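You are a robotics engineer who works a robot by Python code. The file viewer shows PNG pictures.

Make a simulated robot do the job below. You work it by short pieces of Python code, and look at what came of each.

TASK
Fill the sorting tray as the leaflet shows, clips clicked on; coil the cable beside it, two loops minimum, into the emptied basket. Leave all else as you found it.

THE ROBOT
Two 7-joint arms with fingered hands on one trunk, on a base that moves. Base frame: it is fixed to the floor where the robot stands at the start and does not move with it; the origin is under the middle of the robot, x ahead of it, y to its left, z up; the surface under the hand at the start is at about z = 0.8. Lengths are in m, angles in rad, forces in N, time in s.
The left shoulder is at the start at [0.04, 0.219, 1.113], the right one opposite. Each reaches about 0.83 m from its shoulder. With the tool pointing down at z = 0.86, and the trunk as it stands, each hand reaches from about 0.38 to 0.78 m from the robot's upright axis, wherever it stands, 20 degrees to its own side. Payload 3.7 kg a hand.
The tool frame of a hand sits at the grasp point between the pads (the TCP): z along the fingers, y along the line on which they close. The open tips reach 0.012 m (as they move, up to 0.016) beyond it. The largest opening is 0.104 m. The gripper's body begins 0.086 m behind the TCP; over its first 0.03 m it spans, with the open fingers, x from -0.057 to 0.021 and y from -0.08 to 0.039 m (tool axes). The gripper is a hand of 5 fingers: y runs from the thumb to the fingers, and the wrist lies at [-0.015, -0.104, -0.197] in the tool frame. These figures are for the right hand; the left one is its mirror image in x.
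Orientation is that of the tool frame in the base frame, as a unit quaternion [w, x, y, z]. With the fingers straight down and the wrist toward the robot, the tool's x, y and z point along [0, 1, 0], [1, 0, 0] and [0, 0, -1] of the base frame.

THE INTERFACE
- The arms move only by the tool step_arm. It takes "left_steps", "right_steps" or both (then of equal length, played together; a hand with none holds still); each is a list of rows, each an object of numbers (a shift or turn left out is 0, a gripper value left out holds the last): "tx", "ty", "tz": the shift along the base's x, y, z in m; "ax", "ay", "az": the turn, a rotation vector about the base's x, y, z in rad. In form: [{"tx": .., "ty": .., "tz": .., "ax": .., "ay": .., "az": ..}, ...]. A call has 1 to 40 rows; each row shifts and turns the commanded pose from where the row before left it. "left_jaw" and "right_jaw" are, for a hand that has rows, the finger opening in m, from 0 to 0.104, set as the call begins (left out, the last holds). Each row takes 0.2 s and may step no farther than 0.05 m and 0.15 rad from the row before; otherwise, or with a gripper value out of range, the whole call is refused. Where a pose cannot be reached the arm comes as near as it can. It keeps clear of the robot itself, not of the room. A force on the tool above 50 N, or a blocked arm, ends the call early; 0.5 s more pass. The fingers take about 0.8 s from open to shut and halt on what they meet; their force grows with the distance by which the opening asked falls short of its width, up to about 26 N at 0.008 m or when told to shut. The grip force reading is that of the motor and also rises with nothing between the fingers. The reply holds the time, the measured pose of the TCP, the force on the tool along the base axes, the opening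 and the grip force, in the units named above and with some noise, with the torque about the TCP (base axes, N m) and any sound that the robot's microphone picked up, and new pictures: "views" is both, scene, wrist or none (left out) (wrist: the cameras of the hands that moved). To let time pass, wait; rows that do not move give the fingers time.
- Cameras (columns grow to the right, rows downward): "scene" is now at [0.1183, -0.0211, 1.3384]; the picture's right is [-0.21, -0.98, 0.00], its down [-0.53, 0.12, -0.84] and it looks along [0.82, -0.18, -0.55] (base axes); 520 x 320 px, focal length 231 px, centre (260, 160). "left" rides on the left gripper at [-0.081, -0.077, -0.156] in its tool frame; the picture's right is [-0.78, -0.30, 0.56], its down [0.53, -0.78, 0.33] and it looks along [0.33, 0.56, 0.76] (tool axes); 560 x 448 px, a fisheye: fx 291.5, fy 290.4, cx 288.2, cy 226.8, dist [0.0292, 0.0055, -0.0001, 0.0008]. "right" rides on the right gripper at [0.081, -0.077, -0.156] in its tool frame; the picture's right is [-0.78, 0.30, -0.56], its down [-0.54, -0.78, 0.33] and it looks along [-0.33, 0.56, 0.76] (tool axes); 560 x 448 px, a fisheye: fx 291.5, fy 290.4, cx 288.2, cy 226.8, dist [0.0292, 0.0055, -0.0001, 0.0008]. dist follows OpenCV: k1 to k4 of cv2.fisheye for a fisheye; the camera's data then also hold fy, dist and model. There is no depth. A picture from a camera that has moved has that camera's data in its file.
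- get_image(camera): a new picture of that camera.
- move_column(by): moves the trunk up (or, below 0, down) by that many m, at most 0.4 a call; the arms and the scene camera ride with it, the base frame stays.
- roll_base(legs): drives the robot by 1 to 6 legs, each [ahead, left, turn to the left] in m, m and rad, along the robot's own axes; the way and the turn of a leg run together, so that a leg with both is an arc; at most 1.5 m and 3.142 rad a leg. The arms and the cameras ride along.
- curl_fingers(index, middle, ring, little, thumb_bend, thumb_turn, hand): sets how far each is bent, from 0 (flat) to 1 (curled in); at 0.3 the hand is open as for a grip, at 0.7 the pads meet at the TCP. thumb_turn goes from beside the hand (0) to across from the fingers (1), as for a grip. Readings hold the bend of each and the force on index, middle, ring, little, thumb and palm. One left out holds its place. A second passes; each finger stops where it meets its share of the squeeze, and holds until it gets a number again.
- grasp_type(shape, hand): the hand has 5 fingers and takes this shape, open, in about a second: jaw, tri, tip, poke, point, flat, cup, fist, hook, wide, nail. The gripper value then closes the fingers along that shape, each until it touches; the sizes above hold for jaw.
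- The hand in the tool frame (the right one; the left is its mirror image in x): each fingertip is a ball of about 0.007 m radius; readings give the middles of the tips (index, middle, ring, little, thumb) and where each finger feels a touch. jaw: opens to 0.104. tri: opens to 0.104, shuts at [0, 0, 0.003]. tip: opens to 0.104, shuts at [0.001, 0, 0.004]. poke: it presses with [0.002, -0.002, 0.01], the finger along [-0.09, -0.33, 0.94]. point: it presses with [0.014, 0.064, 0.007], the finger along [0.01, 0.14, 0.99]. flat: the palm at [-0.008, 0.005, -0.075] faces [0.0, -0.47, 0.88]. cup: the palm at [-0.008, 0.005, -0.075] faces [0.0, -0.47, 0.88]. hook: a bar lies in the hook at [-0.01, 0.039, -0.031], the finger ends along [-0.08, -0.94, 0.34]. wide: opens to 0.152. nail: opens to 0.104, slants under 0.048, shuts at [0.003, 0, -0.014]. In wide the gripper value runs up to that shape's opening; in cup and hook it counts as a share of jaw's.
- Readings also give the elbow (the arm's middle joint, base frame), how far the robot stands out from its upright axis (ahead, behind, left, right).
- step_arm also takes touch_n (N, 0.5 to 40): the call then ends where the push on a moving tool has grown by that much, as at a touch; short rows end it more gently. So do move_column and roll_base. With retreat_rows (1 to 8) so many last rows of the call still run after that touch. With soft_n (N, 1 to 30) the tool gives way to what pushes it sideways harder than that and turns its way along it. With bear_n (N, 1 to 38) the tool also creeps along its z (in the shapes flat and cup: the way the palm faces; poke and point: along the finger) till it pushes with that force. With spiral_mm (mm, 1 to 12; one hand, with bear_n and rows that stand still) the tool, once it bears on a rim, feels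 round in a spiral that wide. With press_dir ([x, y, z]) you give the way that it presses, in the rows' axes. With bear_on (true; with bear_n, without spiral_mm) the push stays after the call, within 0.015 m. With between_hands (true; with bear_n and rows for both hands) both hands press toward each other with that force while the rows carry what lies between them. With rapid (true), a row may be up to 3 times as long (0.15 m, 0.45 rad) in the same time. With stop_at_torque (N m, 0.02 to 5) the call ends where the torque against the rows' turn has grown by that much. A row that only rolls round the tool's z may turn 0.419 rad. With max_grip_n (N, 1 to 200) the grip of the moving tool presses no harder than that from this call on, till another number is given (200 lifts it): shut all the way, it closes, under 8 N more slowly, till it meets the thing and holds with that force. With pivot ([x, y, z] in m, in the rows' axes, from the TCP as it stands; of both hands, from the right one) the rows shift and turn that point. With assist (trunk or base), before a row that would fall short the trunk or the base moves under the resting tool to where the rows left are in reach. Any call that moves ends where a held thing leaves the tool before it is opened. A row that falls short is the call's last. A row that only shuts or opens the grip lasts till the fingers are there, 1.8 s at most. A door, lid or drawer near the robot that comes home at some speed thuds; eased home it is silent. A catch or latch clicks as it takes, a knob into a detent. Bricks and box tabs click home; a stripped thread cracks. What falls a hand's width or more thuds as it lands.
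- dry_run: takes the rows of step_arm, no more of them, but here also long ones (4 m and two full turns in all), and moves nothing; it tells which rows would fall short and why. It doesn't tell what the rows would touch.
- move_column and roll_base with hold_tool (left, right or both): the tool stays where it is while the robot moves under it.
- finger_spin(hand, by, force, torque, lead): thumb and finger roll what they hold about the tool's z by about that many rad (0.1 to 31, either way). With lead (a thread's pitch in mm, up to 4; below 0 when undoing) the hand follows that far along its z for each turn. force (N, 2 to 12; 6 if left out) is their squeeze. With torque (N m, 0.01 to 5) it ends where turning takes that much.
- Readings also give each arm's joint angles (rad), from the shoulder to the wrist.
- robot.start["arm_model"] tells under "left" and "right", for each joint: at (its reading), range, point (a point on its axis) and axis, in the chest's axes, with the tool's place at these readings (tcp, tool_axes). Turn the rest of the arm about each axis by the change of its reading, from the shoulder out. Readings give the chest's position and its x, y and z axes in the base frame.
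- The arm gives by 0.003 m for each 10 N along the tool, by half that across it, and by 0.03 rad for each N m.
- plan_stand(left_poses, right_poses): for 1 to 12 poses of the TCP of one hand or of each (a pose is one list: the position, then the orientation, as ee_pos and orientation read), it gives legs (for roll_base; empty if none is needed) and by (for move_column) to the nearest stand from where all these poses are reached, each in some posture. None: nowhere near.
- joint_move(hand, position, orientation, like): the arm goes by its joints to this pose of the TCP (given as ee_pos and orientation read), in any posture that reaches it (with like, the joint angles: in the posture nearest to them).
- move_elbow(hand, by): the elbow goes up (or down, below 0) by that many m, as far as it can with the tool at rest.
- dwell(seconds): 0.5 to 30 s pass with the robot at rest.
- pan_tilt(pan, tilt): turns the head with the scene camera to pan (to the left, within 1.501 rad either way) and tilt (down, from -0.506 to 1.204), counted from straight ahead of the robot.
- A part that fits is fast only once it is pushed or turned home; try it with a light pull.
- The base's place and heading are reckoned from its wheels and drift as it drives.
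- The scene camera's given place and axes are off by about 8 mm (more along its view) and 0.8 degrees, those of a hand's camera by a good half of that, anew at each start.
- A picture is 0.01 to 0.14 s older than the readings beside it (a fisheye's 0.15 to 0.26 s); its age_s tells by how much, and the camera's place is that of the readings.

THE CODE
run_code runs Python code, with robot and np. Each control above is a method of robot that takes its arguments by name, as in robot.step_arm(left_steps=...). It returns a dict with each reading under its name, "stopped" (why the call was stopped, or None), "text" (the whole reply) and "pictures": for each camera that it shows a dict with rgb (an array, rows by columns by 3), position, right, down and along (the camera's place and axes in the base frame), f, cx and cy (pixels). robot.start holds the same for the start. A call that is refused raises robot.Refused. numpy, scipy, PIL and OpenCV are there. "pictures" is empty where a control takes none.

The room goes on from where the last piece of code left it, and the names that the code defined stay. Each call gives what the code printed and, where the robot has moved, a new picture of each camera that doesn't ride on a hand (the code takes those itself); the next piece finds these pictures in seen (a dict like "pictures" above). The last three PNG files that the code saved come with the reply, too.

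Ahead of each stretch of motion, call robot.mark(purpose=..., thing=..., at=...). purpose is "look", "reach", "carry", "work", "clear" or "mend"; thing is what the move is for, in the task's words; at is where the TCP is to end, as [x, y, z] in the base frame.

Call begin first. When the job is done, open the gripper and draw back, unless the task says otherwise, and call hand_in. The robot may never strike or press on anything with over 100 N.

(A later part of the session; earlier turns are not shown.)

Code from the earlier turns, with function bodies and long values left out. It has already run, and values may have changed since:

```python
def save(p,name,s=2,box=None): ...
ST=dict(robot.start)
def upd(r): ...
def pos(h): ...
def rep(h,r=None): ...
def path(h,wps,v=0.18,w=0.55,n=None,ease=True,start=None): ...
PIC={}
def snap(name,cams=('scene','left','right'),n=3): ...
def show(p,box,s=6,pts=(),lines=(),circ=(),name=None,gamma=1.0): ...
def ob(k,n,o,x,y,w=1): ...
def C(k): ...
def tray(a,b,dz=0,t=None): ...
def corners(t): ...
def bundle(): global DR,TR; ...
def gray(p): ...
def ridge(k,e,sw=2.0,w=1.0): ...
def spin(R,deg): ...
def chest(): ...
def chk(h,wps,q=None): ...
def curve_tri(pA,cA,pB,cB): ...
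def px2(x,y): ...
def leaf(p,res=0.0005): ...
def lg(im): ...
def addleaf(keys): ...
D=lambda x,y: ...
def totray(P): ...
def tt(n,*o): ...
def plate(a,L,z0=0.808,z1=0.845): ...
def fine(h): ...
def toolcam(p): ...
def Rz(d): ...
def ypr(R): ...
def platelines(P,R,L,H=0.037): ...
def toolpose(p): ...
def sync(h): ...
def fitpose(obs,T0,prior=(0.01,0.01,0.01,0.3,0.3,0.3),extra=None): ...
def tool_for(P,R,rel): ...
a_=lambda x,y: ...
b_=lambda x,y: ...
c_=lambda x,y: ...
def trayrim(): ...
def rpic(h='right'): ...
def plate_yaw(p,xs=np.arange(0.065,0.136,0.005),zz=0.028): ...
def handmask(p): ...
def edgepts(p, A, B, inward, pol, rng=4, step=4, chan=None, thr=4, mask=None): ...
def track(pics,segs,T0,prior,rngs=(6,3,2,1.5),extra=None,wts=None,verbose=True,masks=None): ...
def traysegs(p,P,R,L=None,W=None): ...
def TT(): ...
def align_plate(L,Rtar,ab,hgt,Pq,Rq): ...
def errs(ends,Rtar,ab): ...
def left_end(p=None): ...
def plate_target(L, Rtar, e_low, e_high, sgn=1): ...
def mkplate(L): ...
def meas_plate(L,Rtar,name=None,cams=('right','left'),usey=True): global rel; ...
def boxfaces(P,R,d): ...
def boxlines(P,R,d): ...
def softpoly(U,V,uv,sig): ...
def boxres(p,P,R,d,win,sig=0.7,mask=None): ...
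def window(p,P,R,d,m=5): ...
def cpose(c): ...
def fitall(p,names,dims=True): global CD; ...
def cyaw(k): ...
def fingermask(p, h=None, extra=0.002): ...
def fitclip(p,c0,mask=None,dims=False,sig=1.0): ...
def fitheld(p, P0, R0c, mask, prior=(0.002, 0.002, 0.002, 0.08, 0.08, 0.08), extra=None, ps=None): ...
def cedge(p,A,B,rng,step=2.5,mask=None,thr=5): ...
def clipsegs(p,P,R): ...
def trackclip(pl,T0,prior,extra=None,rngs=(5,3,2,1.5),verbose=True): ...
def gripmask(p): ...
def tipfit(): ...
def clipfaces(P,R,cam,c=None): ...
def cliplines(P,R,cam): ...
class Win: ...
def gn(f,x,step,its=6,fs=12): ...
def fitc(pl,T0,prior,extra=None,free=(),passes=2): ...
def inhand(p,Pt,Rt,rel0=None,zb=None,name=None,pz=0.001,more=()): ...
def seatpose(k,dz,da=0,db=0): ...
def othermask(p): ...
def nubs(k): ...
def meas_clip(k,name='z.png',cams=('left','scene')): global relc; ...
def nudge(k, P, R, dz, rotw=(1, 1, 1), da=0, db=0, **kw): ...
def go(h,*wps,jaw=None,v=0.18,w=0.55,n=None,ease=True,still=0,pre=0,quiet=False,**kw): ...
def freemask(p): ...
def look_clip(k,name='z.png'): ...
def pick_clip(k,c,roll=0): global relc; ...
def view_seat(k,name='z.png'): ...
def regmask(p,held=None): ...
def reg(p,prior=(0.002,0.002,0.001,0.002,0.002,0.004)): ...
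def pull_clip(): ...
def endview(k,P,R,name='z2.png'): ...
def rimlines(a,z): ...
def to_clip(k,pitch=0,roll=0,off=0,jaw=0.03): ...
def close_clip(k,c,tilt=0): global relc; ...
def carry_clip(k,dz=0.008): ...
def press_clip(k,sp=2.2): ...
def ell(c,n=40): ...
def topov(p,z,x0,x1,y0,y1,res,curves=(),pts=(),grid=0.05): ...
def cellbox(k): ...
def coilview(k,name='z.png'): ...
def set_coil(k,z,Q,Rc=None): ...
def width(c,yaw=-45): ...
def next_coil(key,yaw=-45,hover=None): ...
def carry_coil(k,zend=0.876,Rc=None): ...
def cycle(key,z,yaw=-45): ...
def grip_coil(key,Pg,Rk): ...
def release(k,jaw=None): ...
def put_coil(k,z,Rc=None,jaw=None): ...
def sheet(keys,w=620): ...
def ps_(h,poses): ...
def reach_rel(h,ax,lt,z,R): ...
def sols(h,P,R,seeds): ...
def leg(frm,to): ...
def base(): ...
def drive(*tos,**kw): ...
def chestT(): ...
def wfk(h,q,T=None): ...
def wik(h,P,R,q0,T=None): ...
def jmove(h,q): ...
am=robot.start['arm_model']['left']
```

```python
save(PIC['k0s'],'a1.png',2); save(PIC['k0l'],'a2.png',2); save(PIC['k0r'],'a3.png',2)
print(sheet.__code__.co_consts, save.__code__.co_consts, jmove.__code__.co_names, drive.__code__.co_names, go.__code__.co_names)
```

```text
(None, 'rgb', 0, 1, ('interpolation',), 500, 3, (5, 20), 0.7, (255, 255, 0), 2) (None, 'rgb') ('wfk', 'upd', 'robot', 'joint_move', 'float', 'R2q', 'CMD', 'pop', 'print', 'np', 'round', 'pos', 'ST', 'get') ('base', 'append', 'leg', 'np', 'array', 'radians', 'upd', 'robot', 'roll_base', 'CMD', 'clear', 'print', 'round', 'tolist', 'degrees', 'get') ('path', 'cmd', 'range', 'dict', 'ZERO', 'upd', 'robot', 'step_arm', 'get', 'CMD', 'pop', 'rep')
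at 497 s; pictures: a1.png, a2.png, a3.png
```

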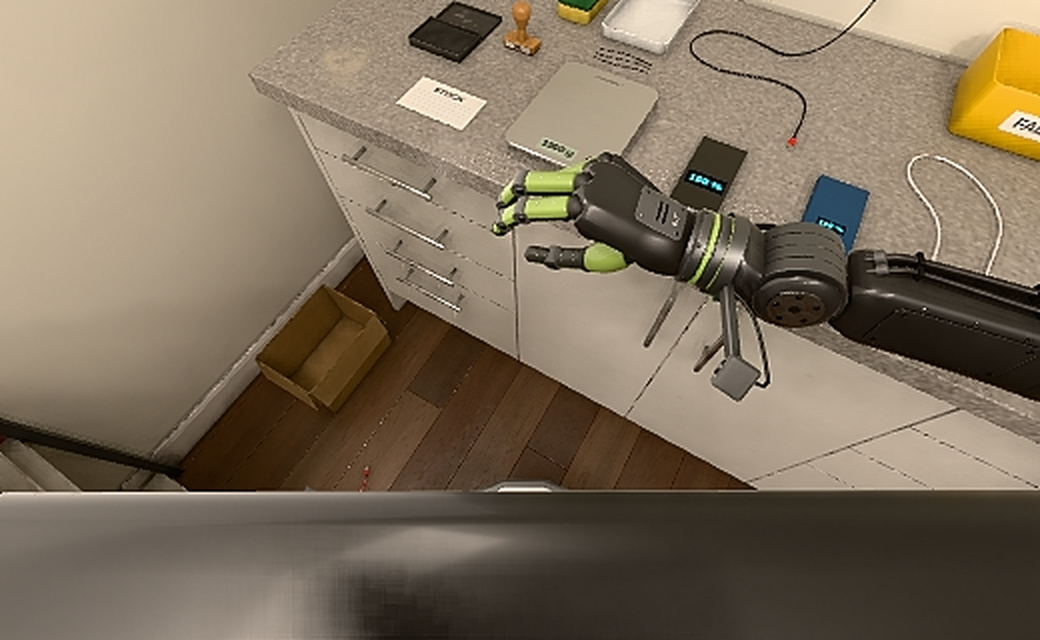

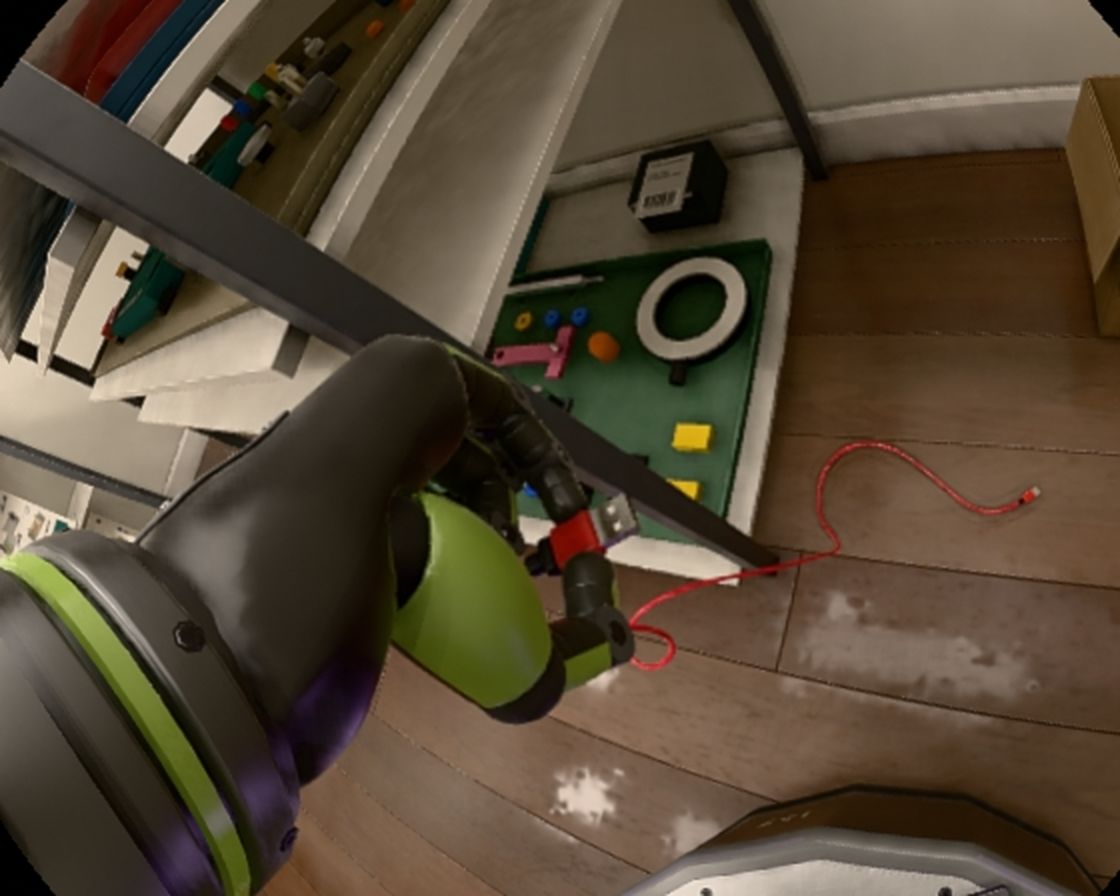

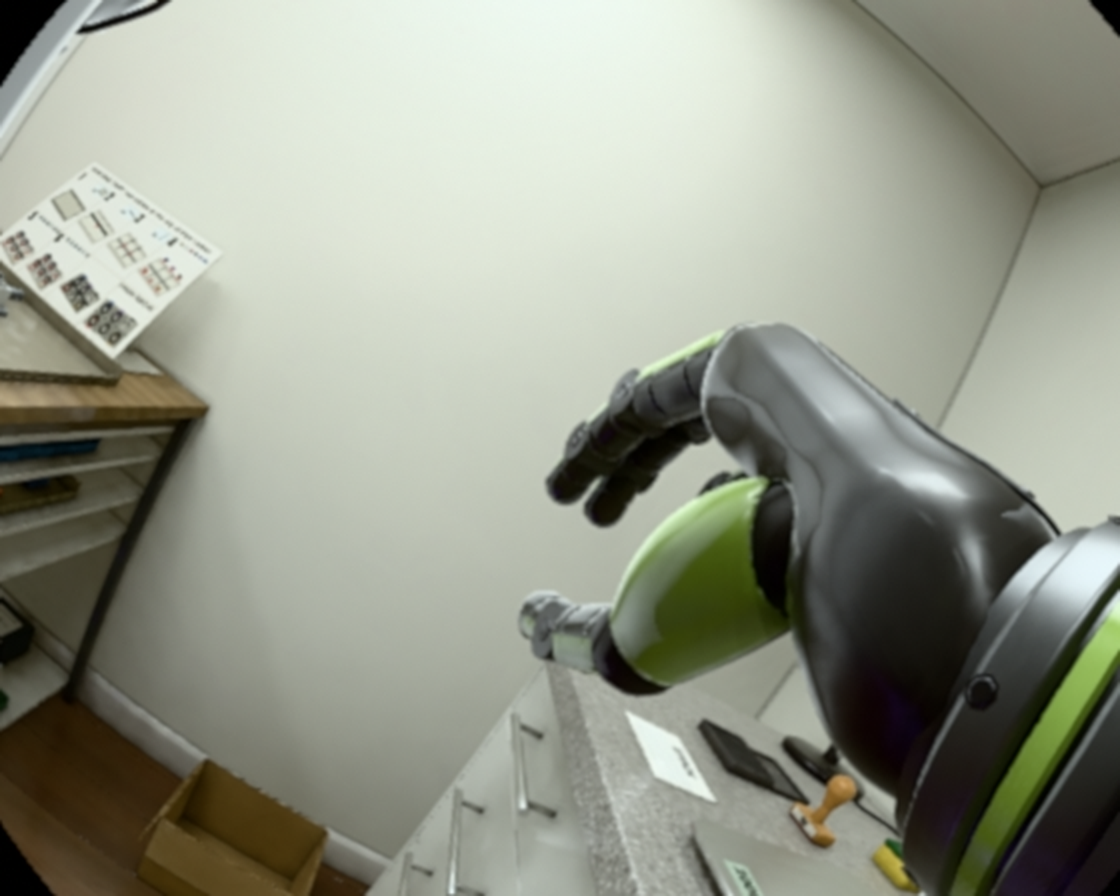

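```python
from scipy.spatial.transform import Rotation as Ro
def Rz(a): return Ro.from_euler('z',a,degrees=True).as_matrix()
def Rpb(psi,beta,tilt=0):
    R0=np.array([[0,1,0],[1,0,0],[0,0,-1]],float).T
    return Rz(psi)@R0@Ro.from_euler('y',-beta,degrees=True).as_matrix()@Ro.from_euler('x',tilt,degrees=True).as_matrix()
print(Rpb(0,90).round(2))
def r2w(p,b=None):
    b=base() if b is None else b
    return Rz(np.degrees(b[2]))@np.array(p,float)+[b[0],b[1],0]
hd=np.degrees(base()[2])
W=[((0.33,0.42,0.68),95,35),((0.52,0.40,1.15),75,90),((0.47,0.33,1.62),65,125),((0.35,0.28,1.96),62,150)]
q=np.array(ST['left_joint angles'])
print(ST['left_elbow'])
print(chestT())
for p,ps,be in W:
    out=wik('left',r2w(p),Rpb(ps+hd,be),q)
    print(r2w(p).round(3),out)
    q=out[0]
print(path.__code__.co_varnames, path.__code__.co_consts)
```

```text
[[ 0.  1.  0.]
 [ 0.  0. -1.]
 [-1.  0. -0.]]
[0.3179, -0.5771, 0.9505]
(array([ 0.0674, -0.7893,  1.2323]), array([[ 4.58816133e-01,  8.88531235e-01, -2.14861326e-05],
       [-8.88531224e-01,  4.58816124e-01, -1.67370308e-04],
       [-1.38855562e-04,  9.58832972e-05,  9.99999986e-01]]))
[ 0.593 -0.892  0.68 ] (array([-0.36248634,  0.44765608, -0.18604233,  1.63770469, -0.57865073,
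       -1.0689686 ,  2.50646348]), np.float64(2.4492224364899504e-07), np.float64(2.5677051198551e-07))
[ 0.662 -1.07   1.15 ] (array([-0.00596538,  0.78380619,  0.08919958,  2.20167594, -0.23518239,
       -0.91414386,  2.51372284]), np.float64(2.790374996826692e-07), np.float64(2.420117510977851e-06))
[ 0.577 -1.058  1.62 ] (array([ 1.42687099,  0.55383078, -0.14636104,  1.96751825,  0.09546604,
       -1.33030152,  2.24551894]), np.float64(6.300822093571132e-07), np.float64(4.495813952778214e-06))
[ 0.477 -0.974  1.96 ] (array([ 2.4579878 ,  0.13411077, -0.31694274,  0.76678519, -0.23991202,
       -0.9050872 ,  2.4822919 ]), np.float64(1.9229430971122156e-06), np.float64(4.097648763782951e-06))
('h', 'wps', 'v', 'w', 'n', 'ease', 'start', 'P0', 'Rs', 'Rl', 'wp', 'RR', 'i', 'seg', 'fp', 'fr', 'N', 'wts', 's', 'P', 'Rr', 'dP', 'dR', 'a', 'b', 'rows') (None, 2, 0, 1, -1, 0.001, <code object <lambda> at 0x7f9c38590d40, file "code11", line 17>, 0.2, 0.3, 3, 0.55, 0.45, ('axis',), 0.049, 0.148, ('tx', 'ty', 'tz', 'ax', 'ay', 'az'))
at 497 s; pictures: none, as the robot has not moved
```

```python
WP=[(r2w(p),Rpb(ps+hd,be)) for p,ps,be in W]
for part in (WP[:2],WP):
    try:
        rows=path('left',part,v=0.18)
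        rows=rows[0] if isinstance(rows,tuple) else rows
        print(len(rows))
        print(robot.dry_run(left_steps=rows[:40])['text'][:600])
    except Exception as e:
        print('err',repr(e))
```

```text
25
every row is in reach
left fingertips at the last pose, as now bent (base frame): [[0.669, -1.054, 1.156], [0.646, -1.014, 1.143], [0.642, -1.008, 1.126], [0.64, -1.003, 1.114], [0.644, -1.059, 1.156]]
48
every row is in reach
left fingertips at the last pose, as now bent (base frame): [[0.563, -1.033, 1.709], [0.548, -1.009, 1.671], [0.546, -1.015, 1.654], [0.545, -1.02, 1.641], [0.538, -1.033, 1.709]]
at 497 s; pictures: scene
```

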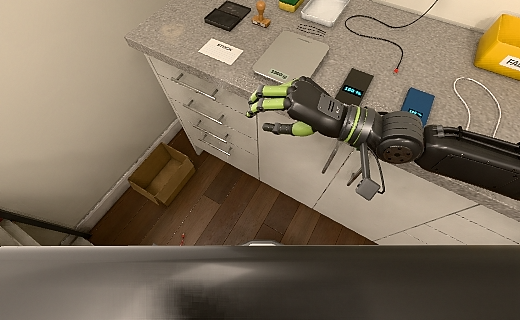

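```python
robot.mark(purpose='carry',thing='cable',at=[float(v) for v in WP[1][0]])
go('left',*WP[:2],v=0.18)
upd(robot.pan_tilt(pan=0.75,tilt=0.72))
snap('k1')
save(PIC['k1s'],'a1.png',3); save(PIC['k1l'],'a2.png',2); save(PIC['k1r'],'a3.png',2)
print(ST['left_joint angles'],ST['left_finger_gap'],ST['left_finger forces'])
```

```text
l [ 0.6636 -1.0712  1.1508] [ 12.3   0.1 -89.9] F [-0.1, -0.4, -0.6] M [0.01, -0.04, -0.03] gap 0.0098 gf 11.1 ff [11.5, 0.0, 0.1, 0.0, 11.3, 0.0]  | left joints allow a turn about the tool's z of: [0.873, -1.92]
[-0.002, 0.813, 0.079, 2.211, -0.234, -0.932, 2.539] 0.0098 [11.2, 0.1, 0.0, 0.1, 11.0, 0.0]
at 509 s; pictures: scene, a1.png, a2.png, a3.png
```

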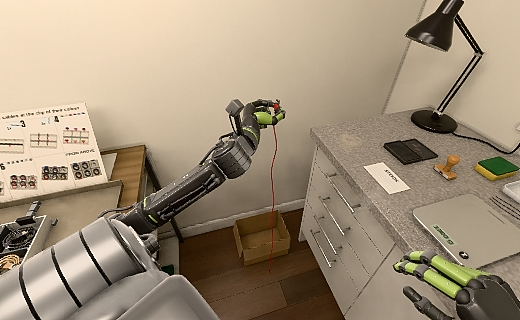

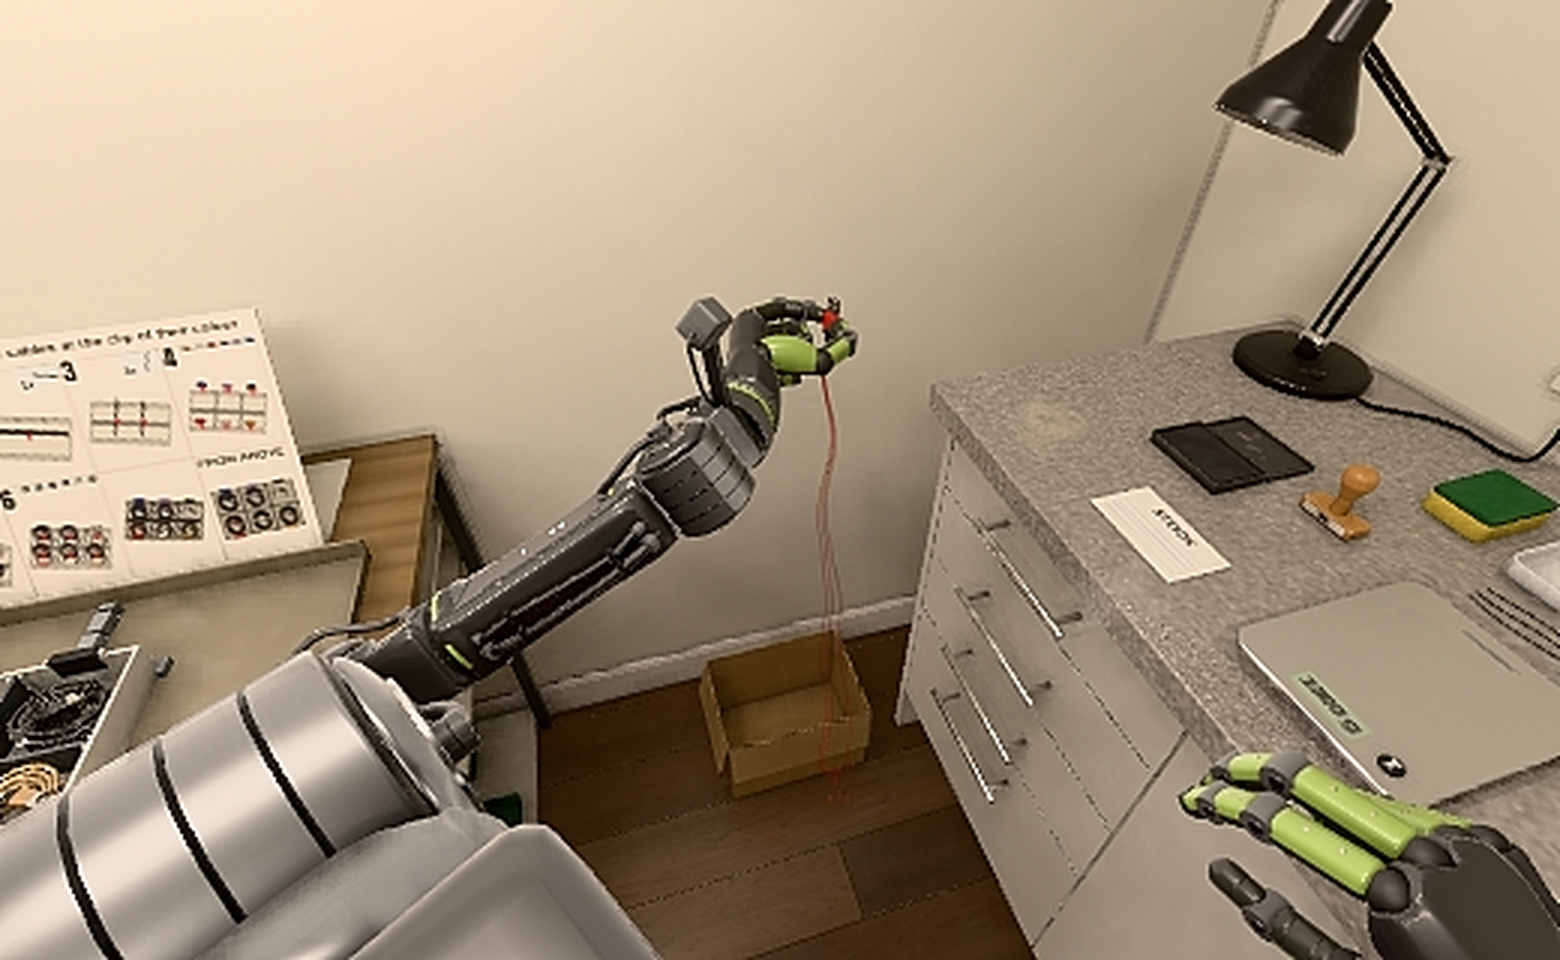

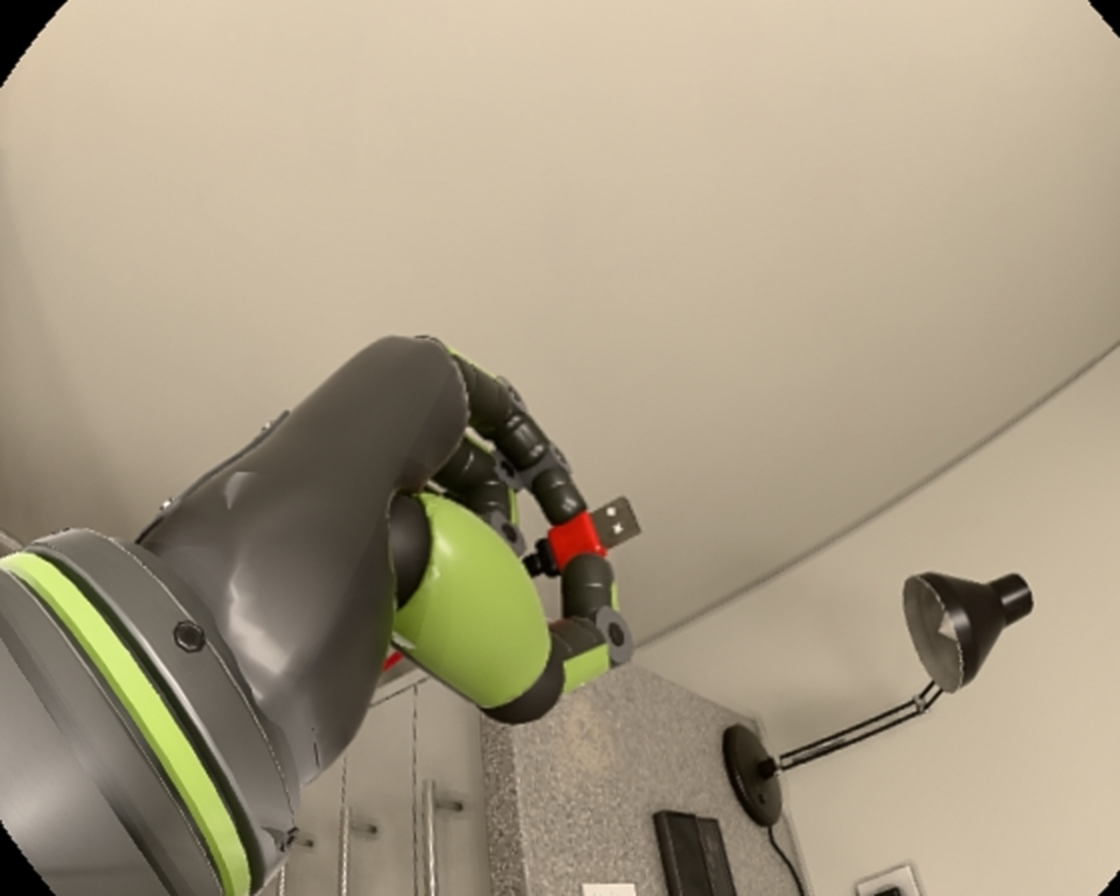

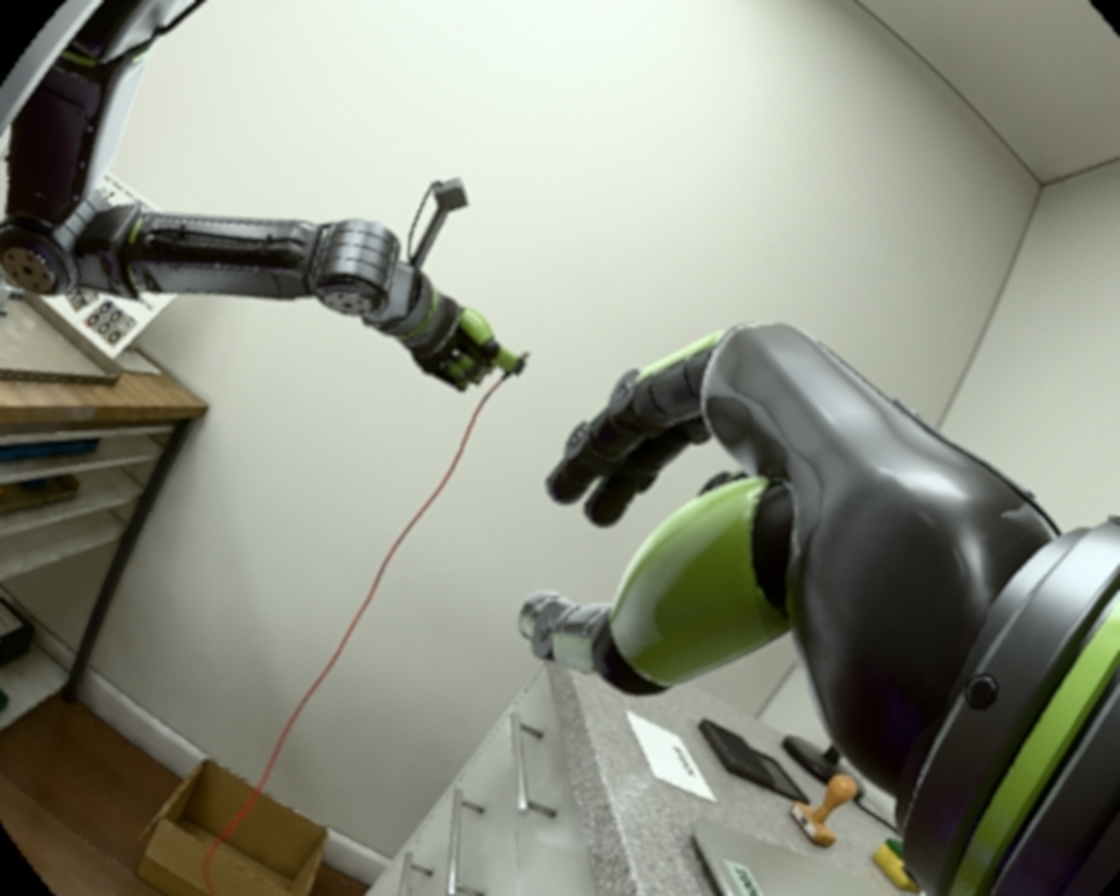

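```python
snap('k2',cams=('scene','right'),n=1)
ps,pr=PIC['k2s'],PIC['k2r']
show(ps,(235,90,315,290),s=7,name='a1.png',gamma=0.8)
show(pr,(60,160,290,448),s=5,name='a2.png',gamma=0.9)
print(ST['clock'])
```

```text
504.6
at 511 s; pictures: a1.png, a2.png
```

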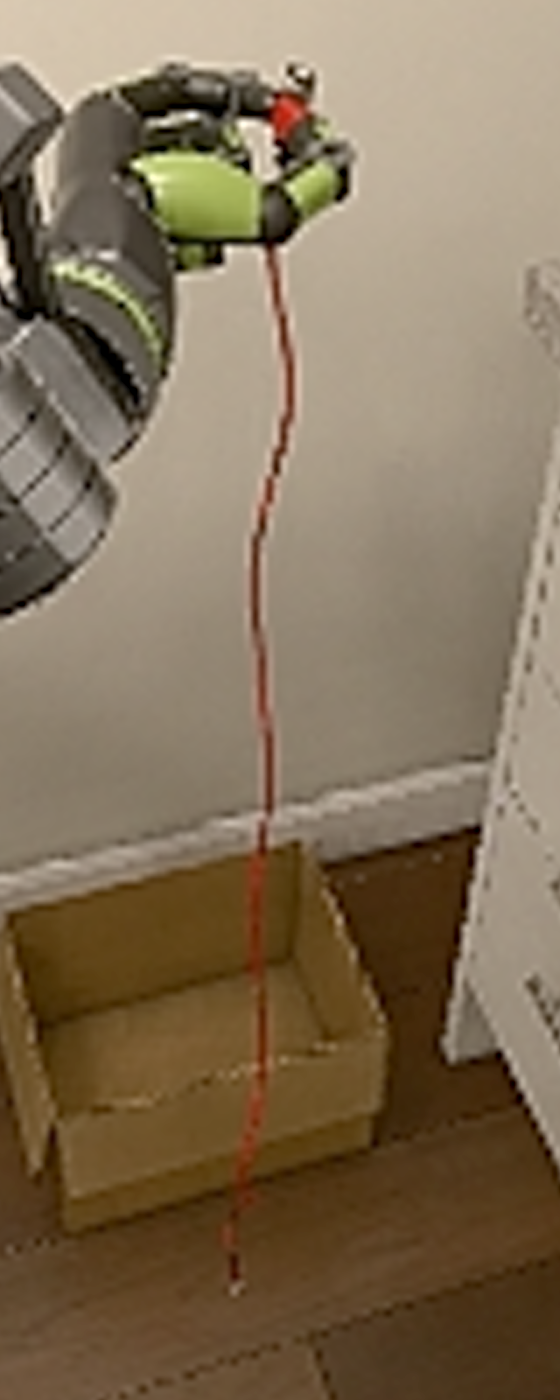

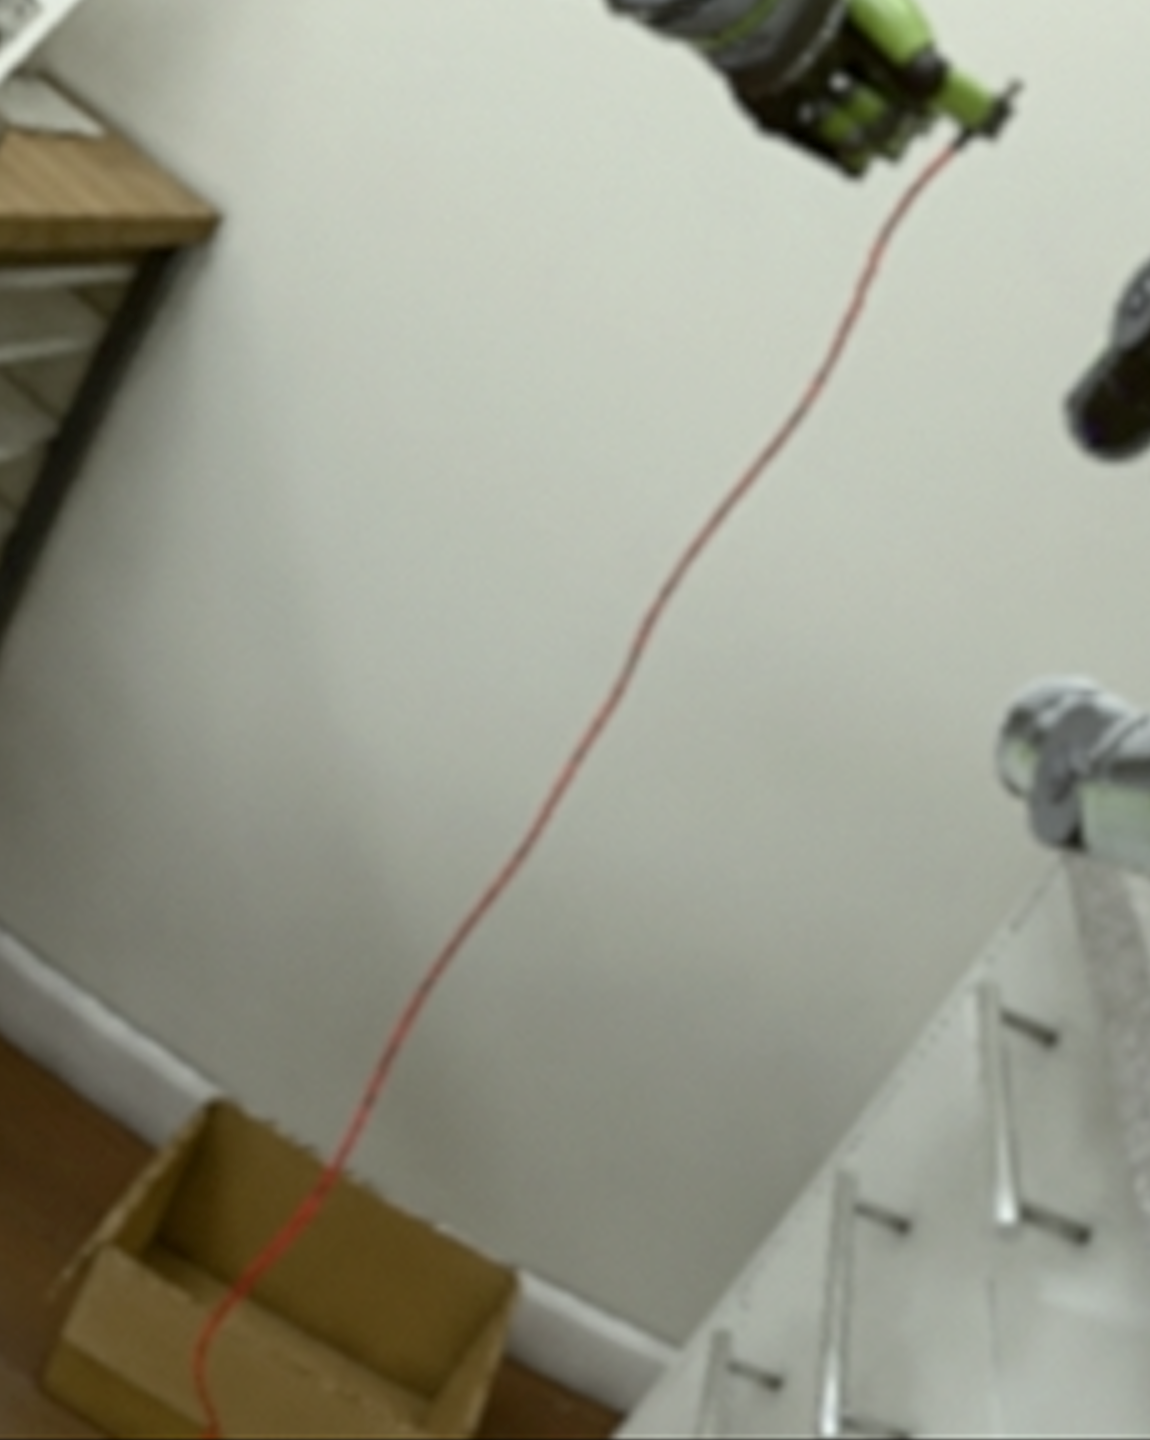

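```python
print(list(PIC.keys()))
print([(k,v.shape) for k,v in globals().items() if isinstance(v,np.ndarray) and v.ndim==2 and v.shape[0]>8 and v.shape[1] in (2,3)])
import time,os
print(os.cpu_count())
save(robot.start['pictures']['scene'],'a1.png',3) if 'pictures' in robot.start else None
```

```text
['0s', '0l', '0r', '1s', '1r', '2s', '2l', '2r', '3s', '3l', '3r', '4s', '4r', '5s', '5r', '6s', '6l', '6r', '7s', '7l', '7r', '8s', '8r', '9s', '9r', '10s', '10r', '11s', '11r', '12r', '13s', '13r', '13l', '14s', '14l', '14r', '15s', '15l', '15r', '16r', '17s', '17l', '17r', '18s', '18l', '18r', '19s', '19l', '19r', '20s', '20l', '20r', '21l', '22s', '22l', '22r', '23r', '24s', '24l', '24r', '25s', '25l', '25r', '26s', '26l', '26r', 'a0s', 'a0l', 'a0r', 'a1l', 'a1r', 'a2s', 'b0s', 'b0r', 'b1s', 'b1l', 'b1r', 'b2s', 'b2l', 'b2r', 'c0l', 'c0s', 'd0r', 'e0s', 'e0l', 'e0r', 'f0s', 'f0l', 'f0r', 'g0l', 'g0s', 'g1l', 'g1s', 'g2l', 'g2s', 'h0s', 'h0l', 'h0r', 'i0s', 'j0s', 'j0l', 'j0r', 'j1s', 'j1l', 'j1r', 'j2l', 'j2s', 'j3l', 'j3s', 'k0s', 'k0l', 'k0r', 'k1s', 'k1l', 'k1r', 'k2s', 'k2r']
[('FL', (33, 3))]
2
at 511 s; pictures: a1.png
```

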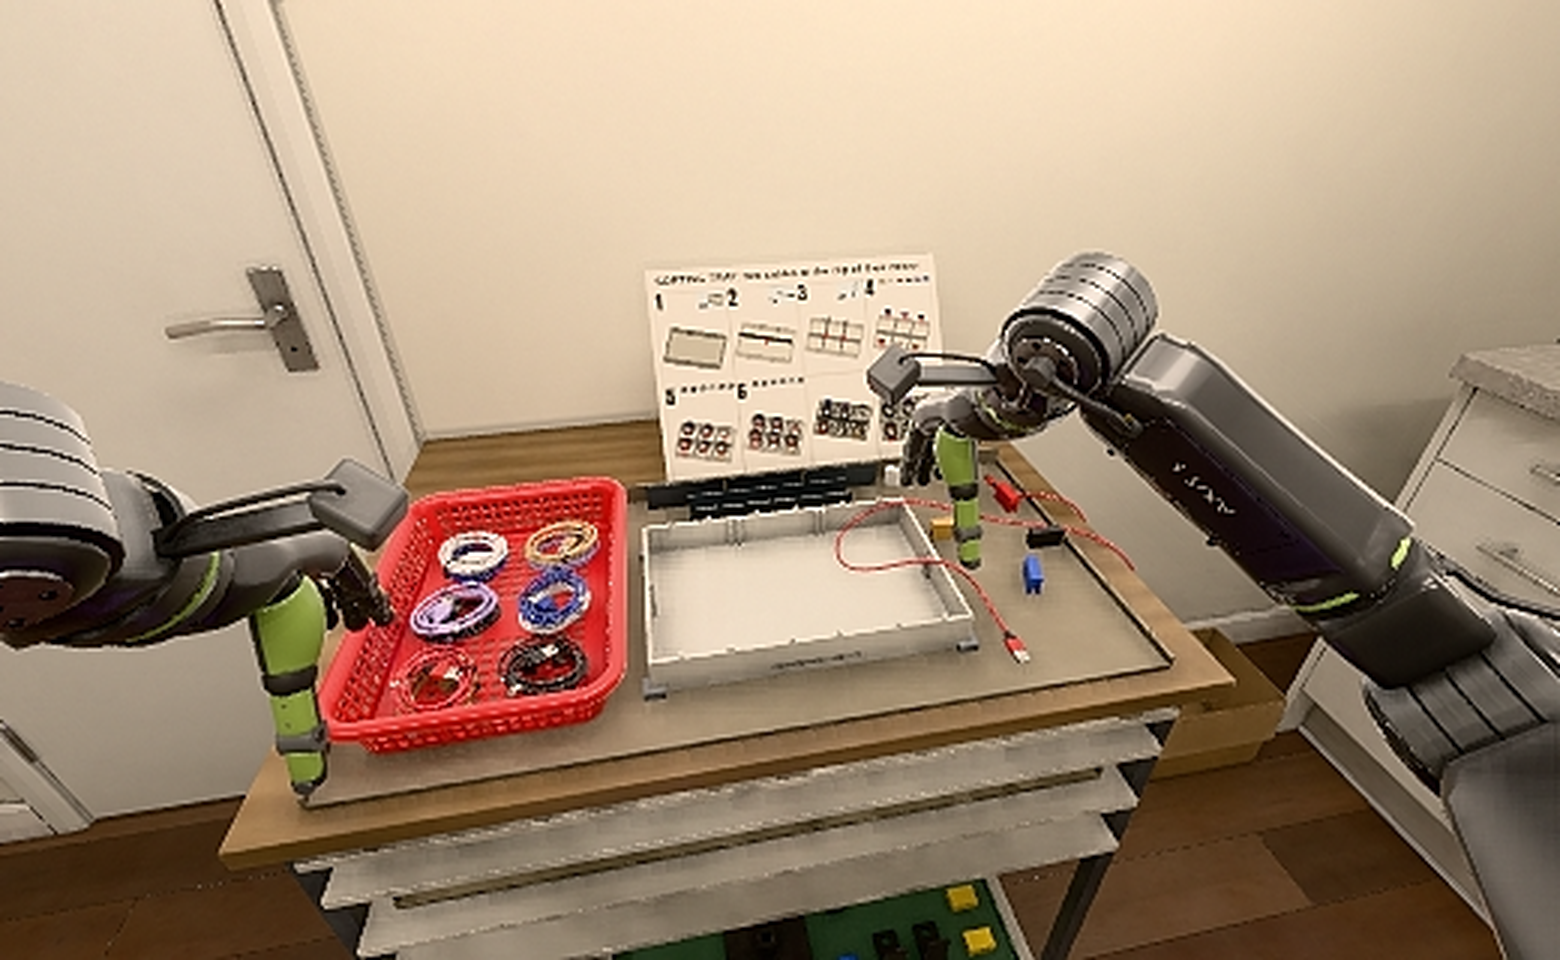

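```python
from PIL import Image
def sh(keys,name,w=620):
    Image.fromarray(np.asarray(sheet(keys,w))).save(name)
sh(['0r','1r','2r','3r','4r','5r'],'a1.png')
sh(['j0l','j1l','j2l','j3l','k0l','j0s'],'a2.png')
import matplotlib
```

```text
Traceback (most recent call last):
  File "code182", line 6, in <module>
    import matplotlib
ModuleNotFoundError: No module named 'matplotlib'
at 511 s; pictures: a1.png, a2.png
```

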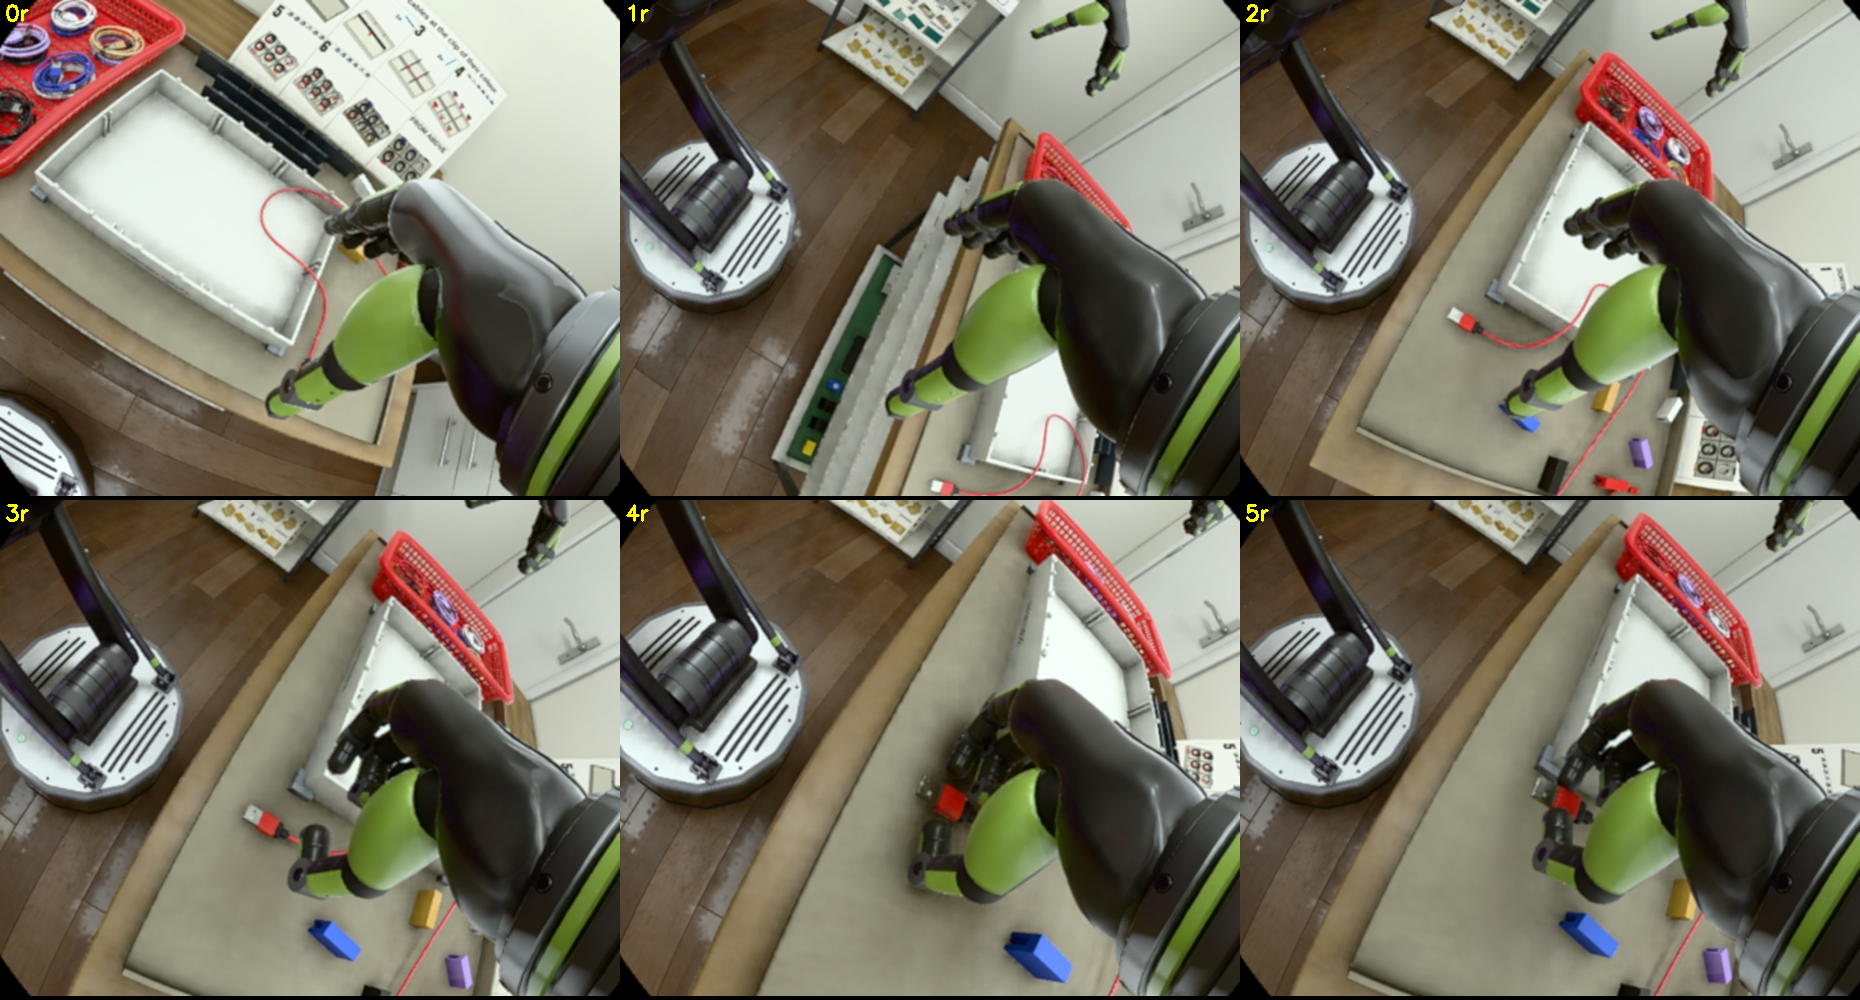

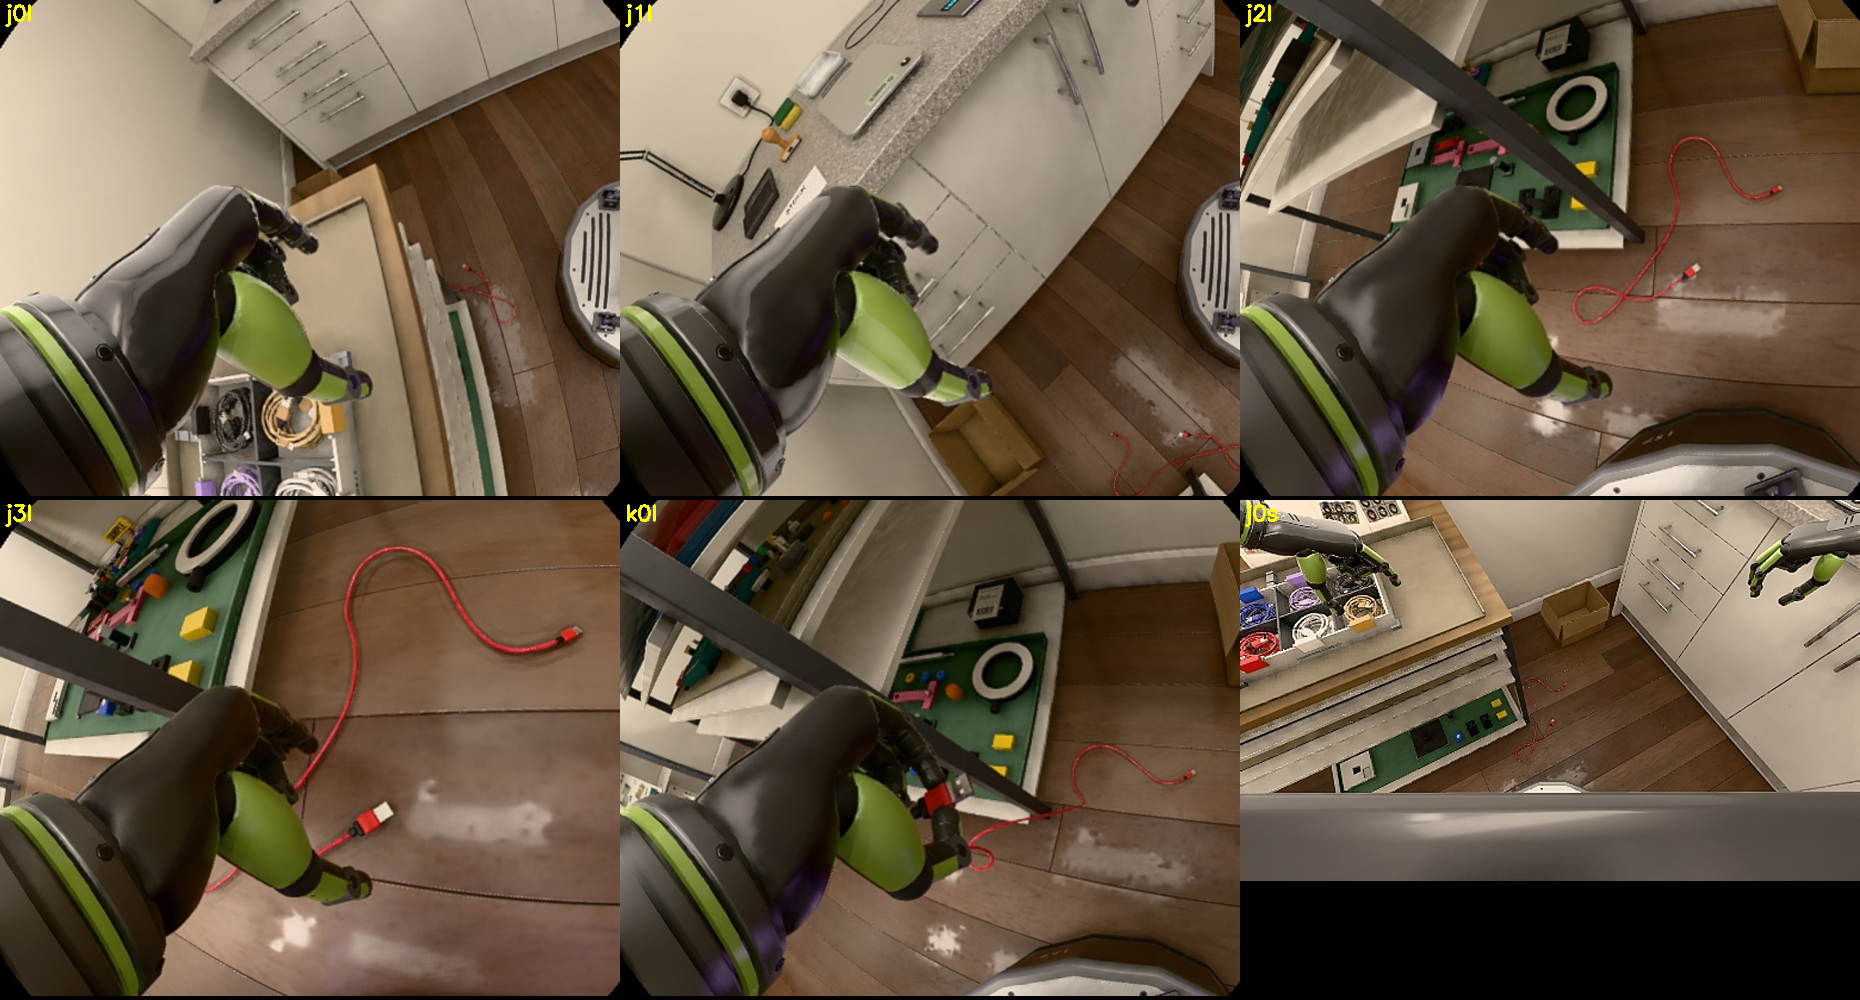

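```python
W2=[((0.49,0.33,1.58),66,120),((0.36,0.25,1.955),62,150)]
WP2=[(r2w(p),Rpb(ps+hd,be)) for p,ps,be in W2]
rows=path('left',WP2,v=0.18); rows=rows[0] if isinstance(rows,tuple) else rows
t=robot.dry_run(left_steps=rows)['text']; print(len(rows),t[:300])
if t.startswith('every row'):
    robot.mark(purpose='carry',thing='cable',at=[float(v) for v in WP2[1][0]])
    go('left',*WP2,v=0.18)
    print(ST['left_joint angles'],ST['chest position'])
    snap('k3',n=1)
    save(PIC['k3s'],'a1.png',3); save(PIC['k3l'],'a2.png',2); save(PIC['k3r'],'a3.png',2)
```

```text
25 every row is in reach
left fingertips at the last pose, as now bent (base frame): [[0.467, -0.988, 1.946], [0.452, -0.975, 1.902], [0.45, -0.986, 1.888], [0.448, -0.994, 1.877], [0.441, -0.987, 1.944]]
l [ 0.4541 -0.9994  1.9565] [  -0.5   -0.  -149.9] F [-0.5, 0.6, 0.2] M [-0.01, 0.0, 0.0] gap 0.0095 gf 11.7 ff [11.4, 0.1, 0.0, 0.1, 10.6, 0.0]  | left joints allow a turn about the tool's z of: [1.222, -0.873]
[2.466, 0.103, -0.401, 0.75, -0.258, -0.925, 2.578] [0.0687, -0.7902, 1.2315]
at 517 s; pictures: scene, a1.png, a2.png, a3.png
```

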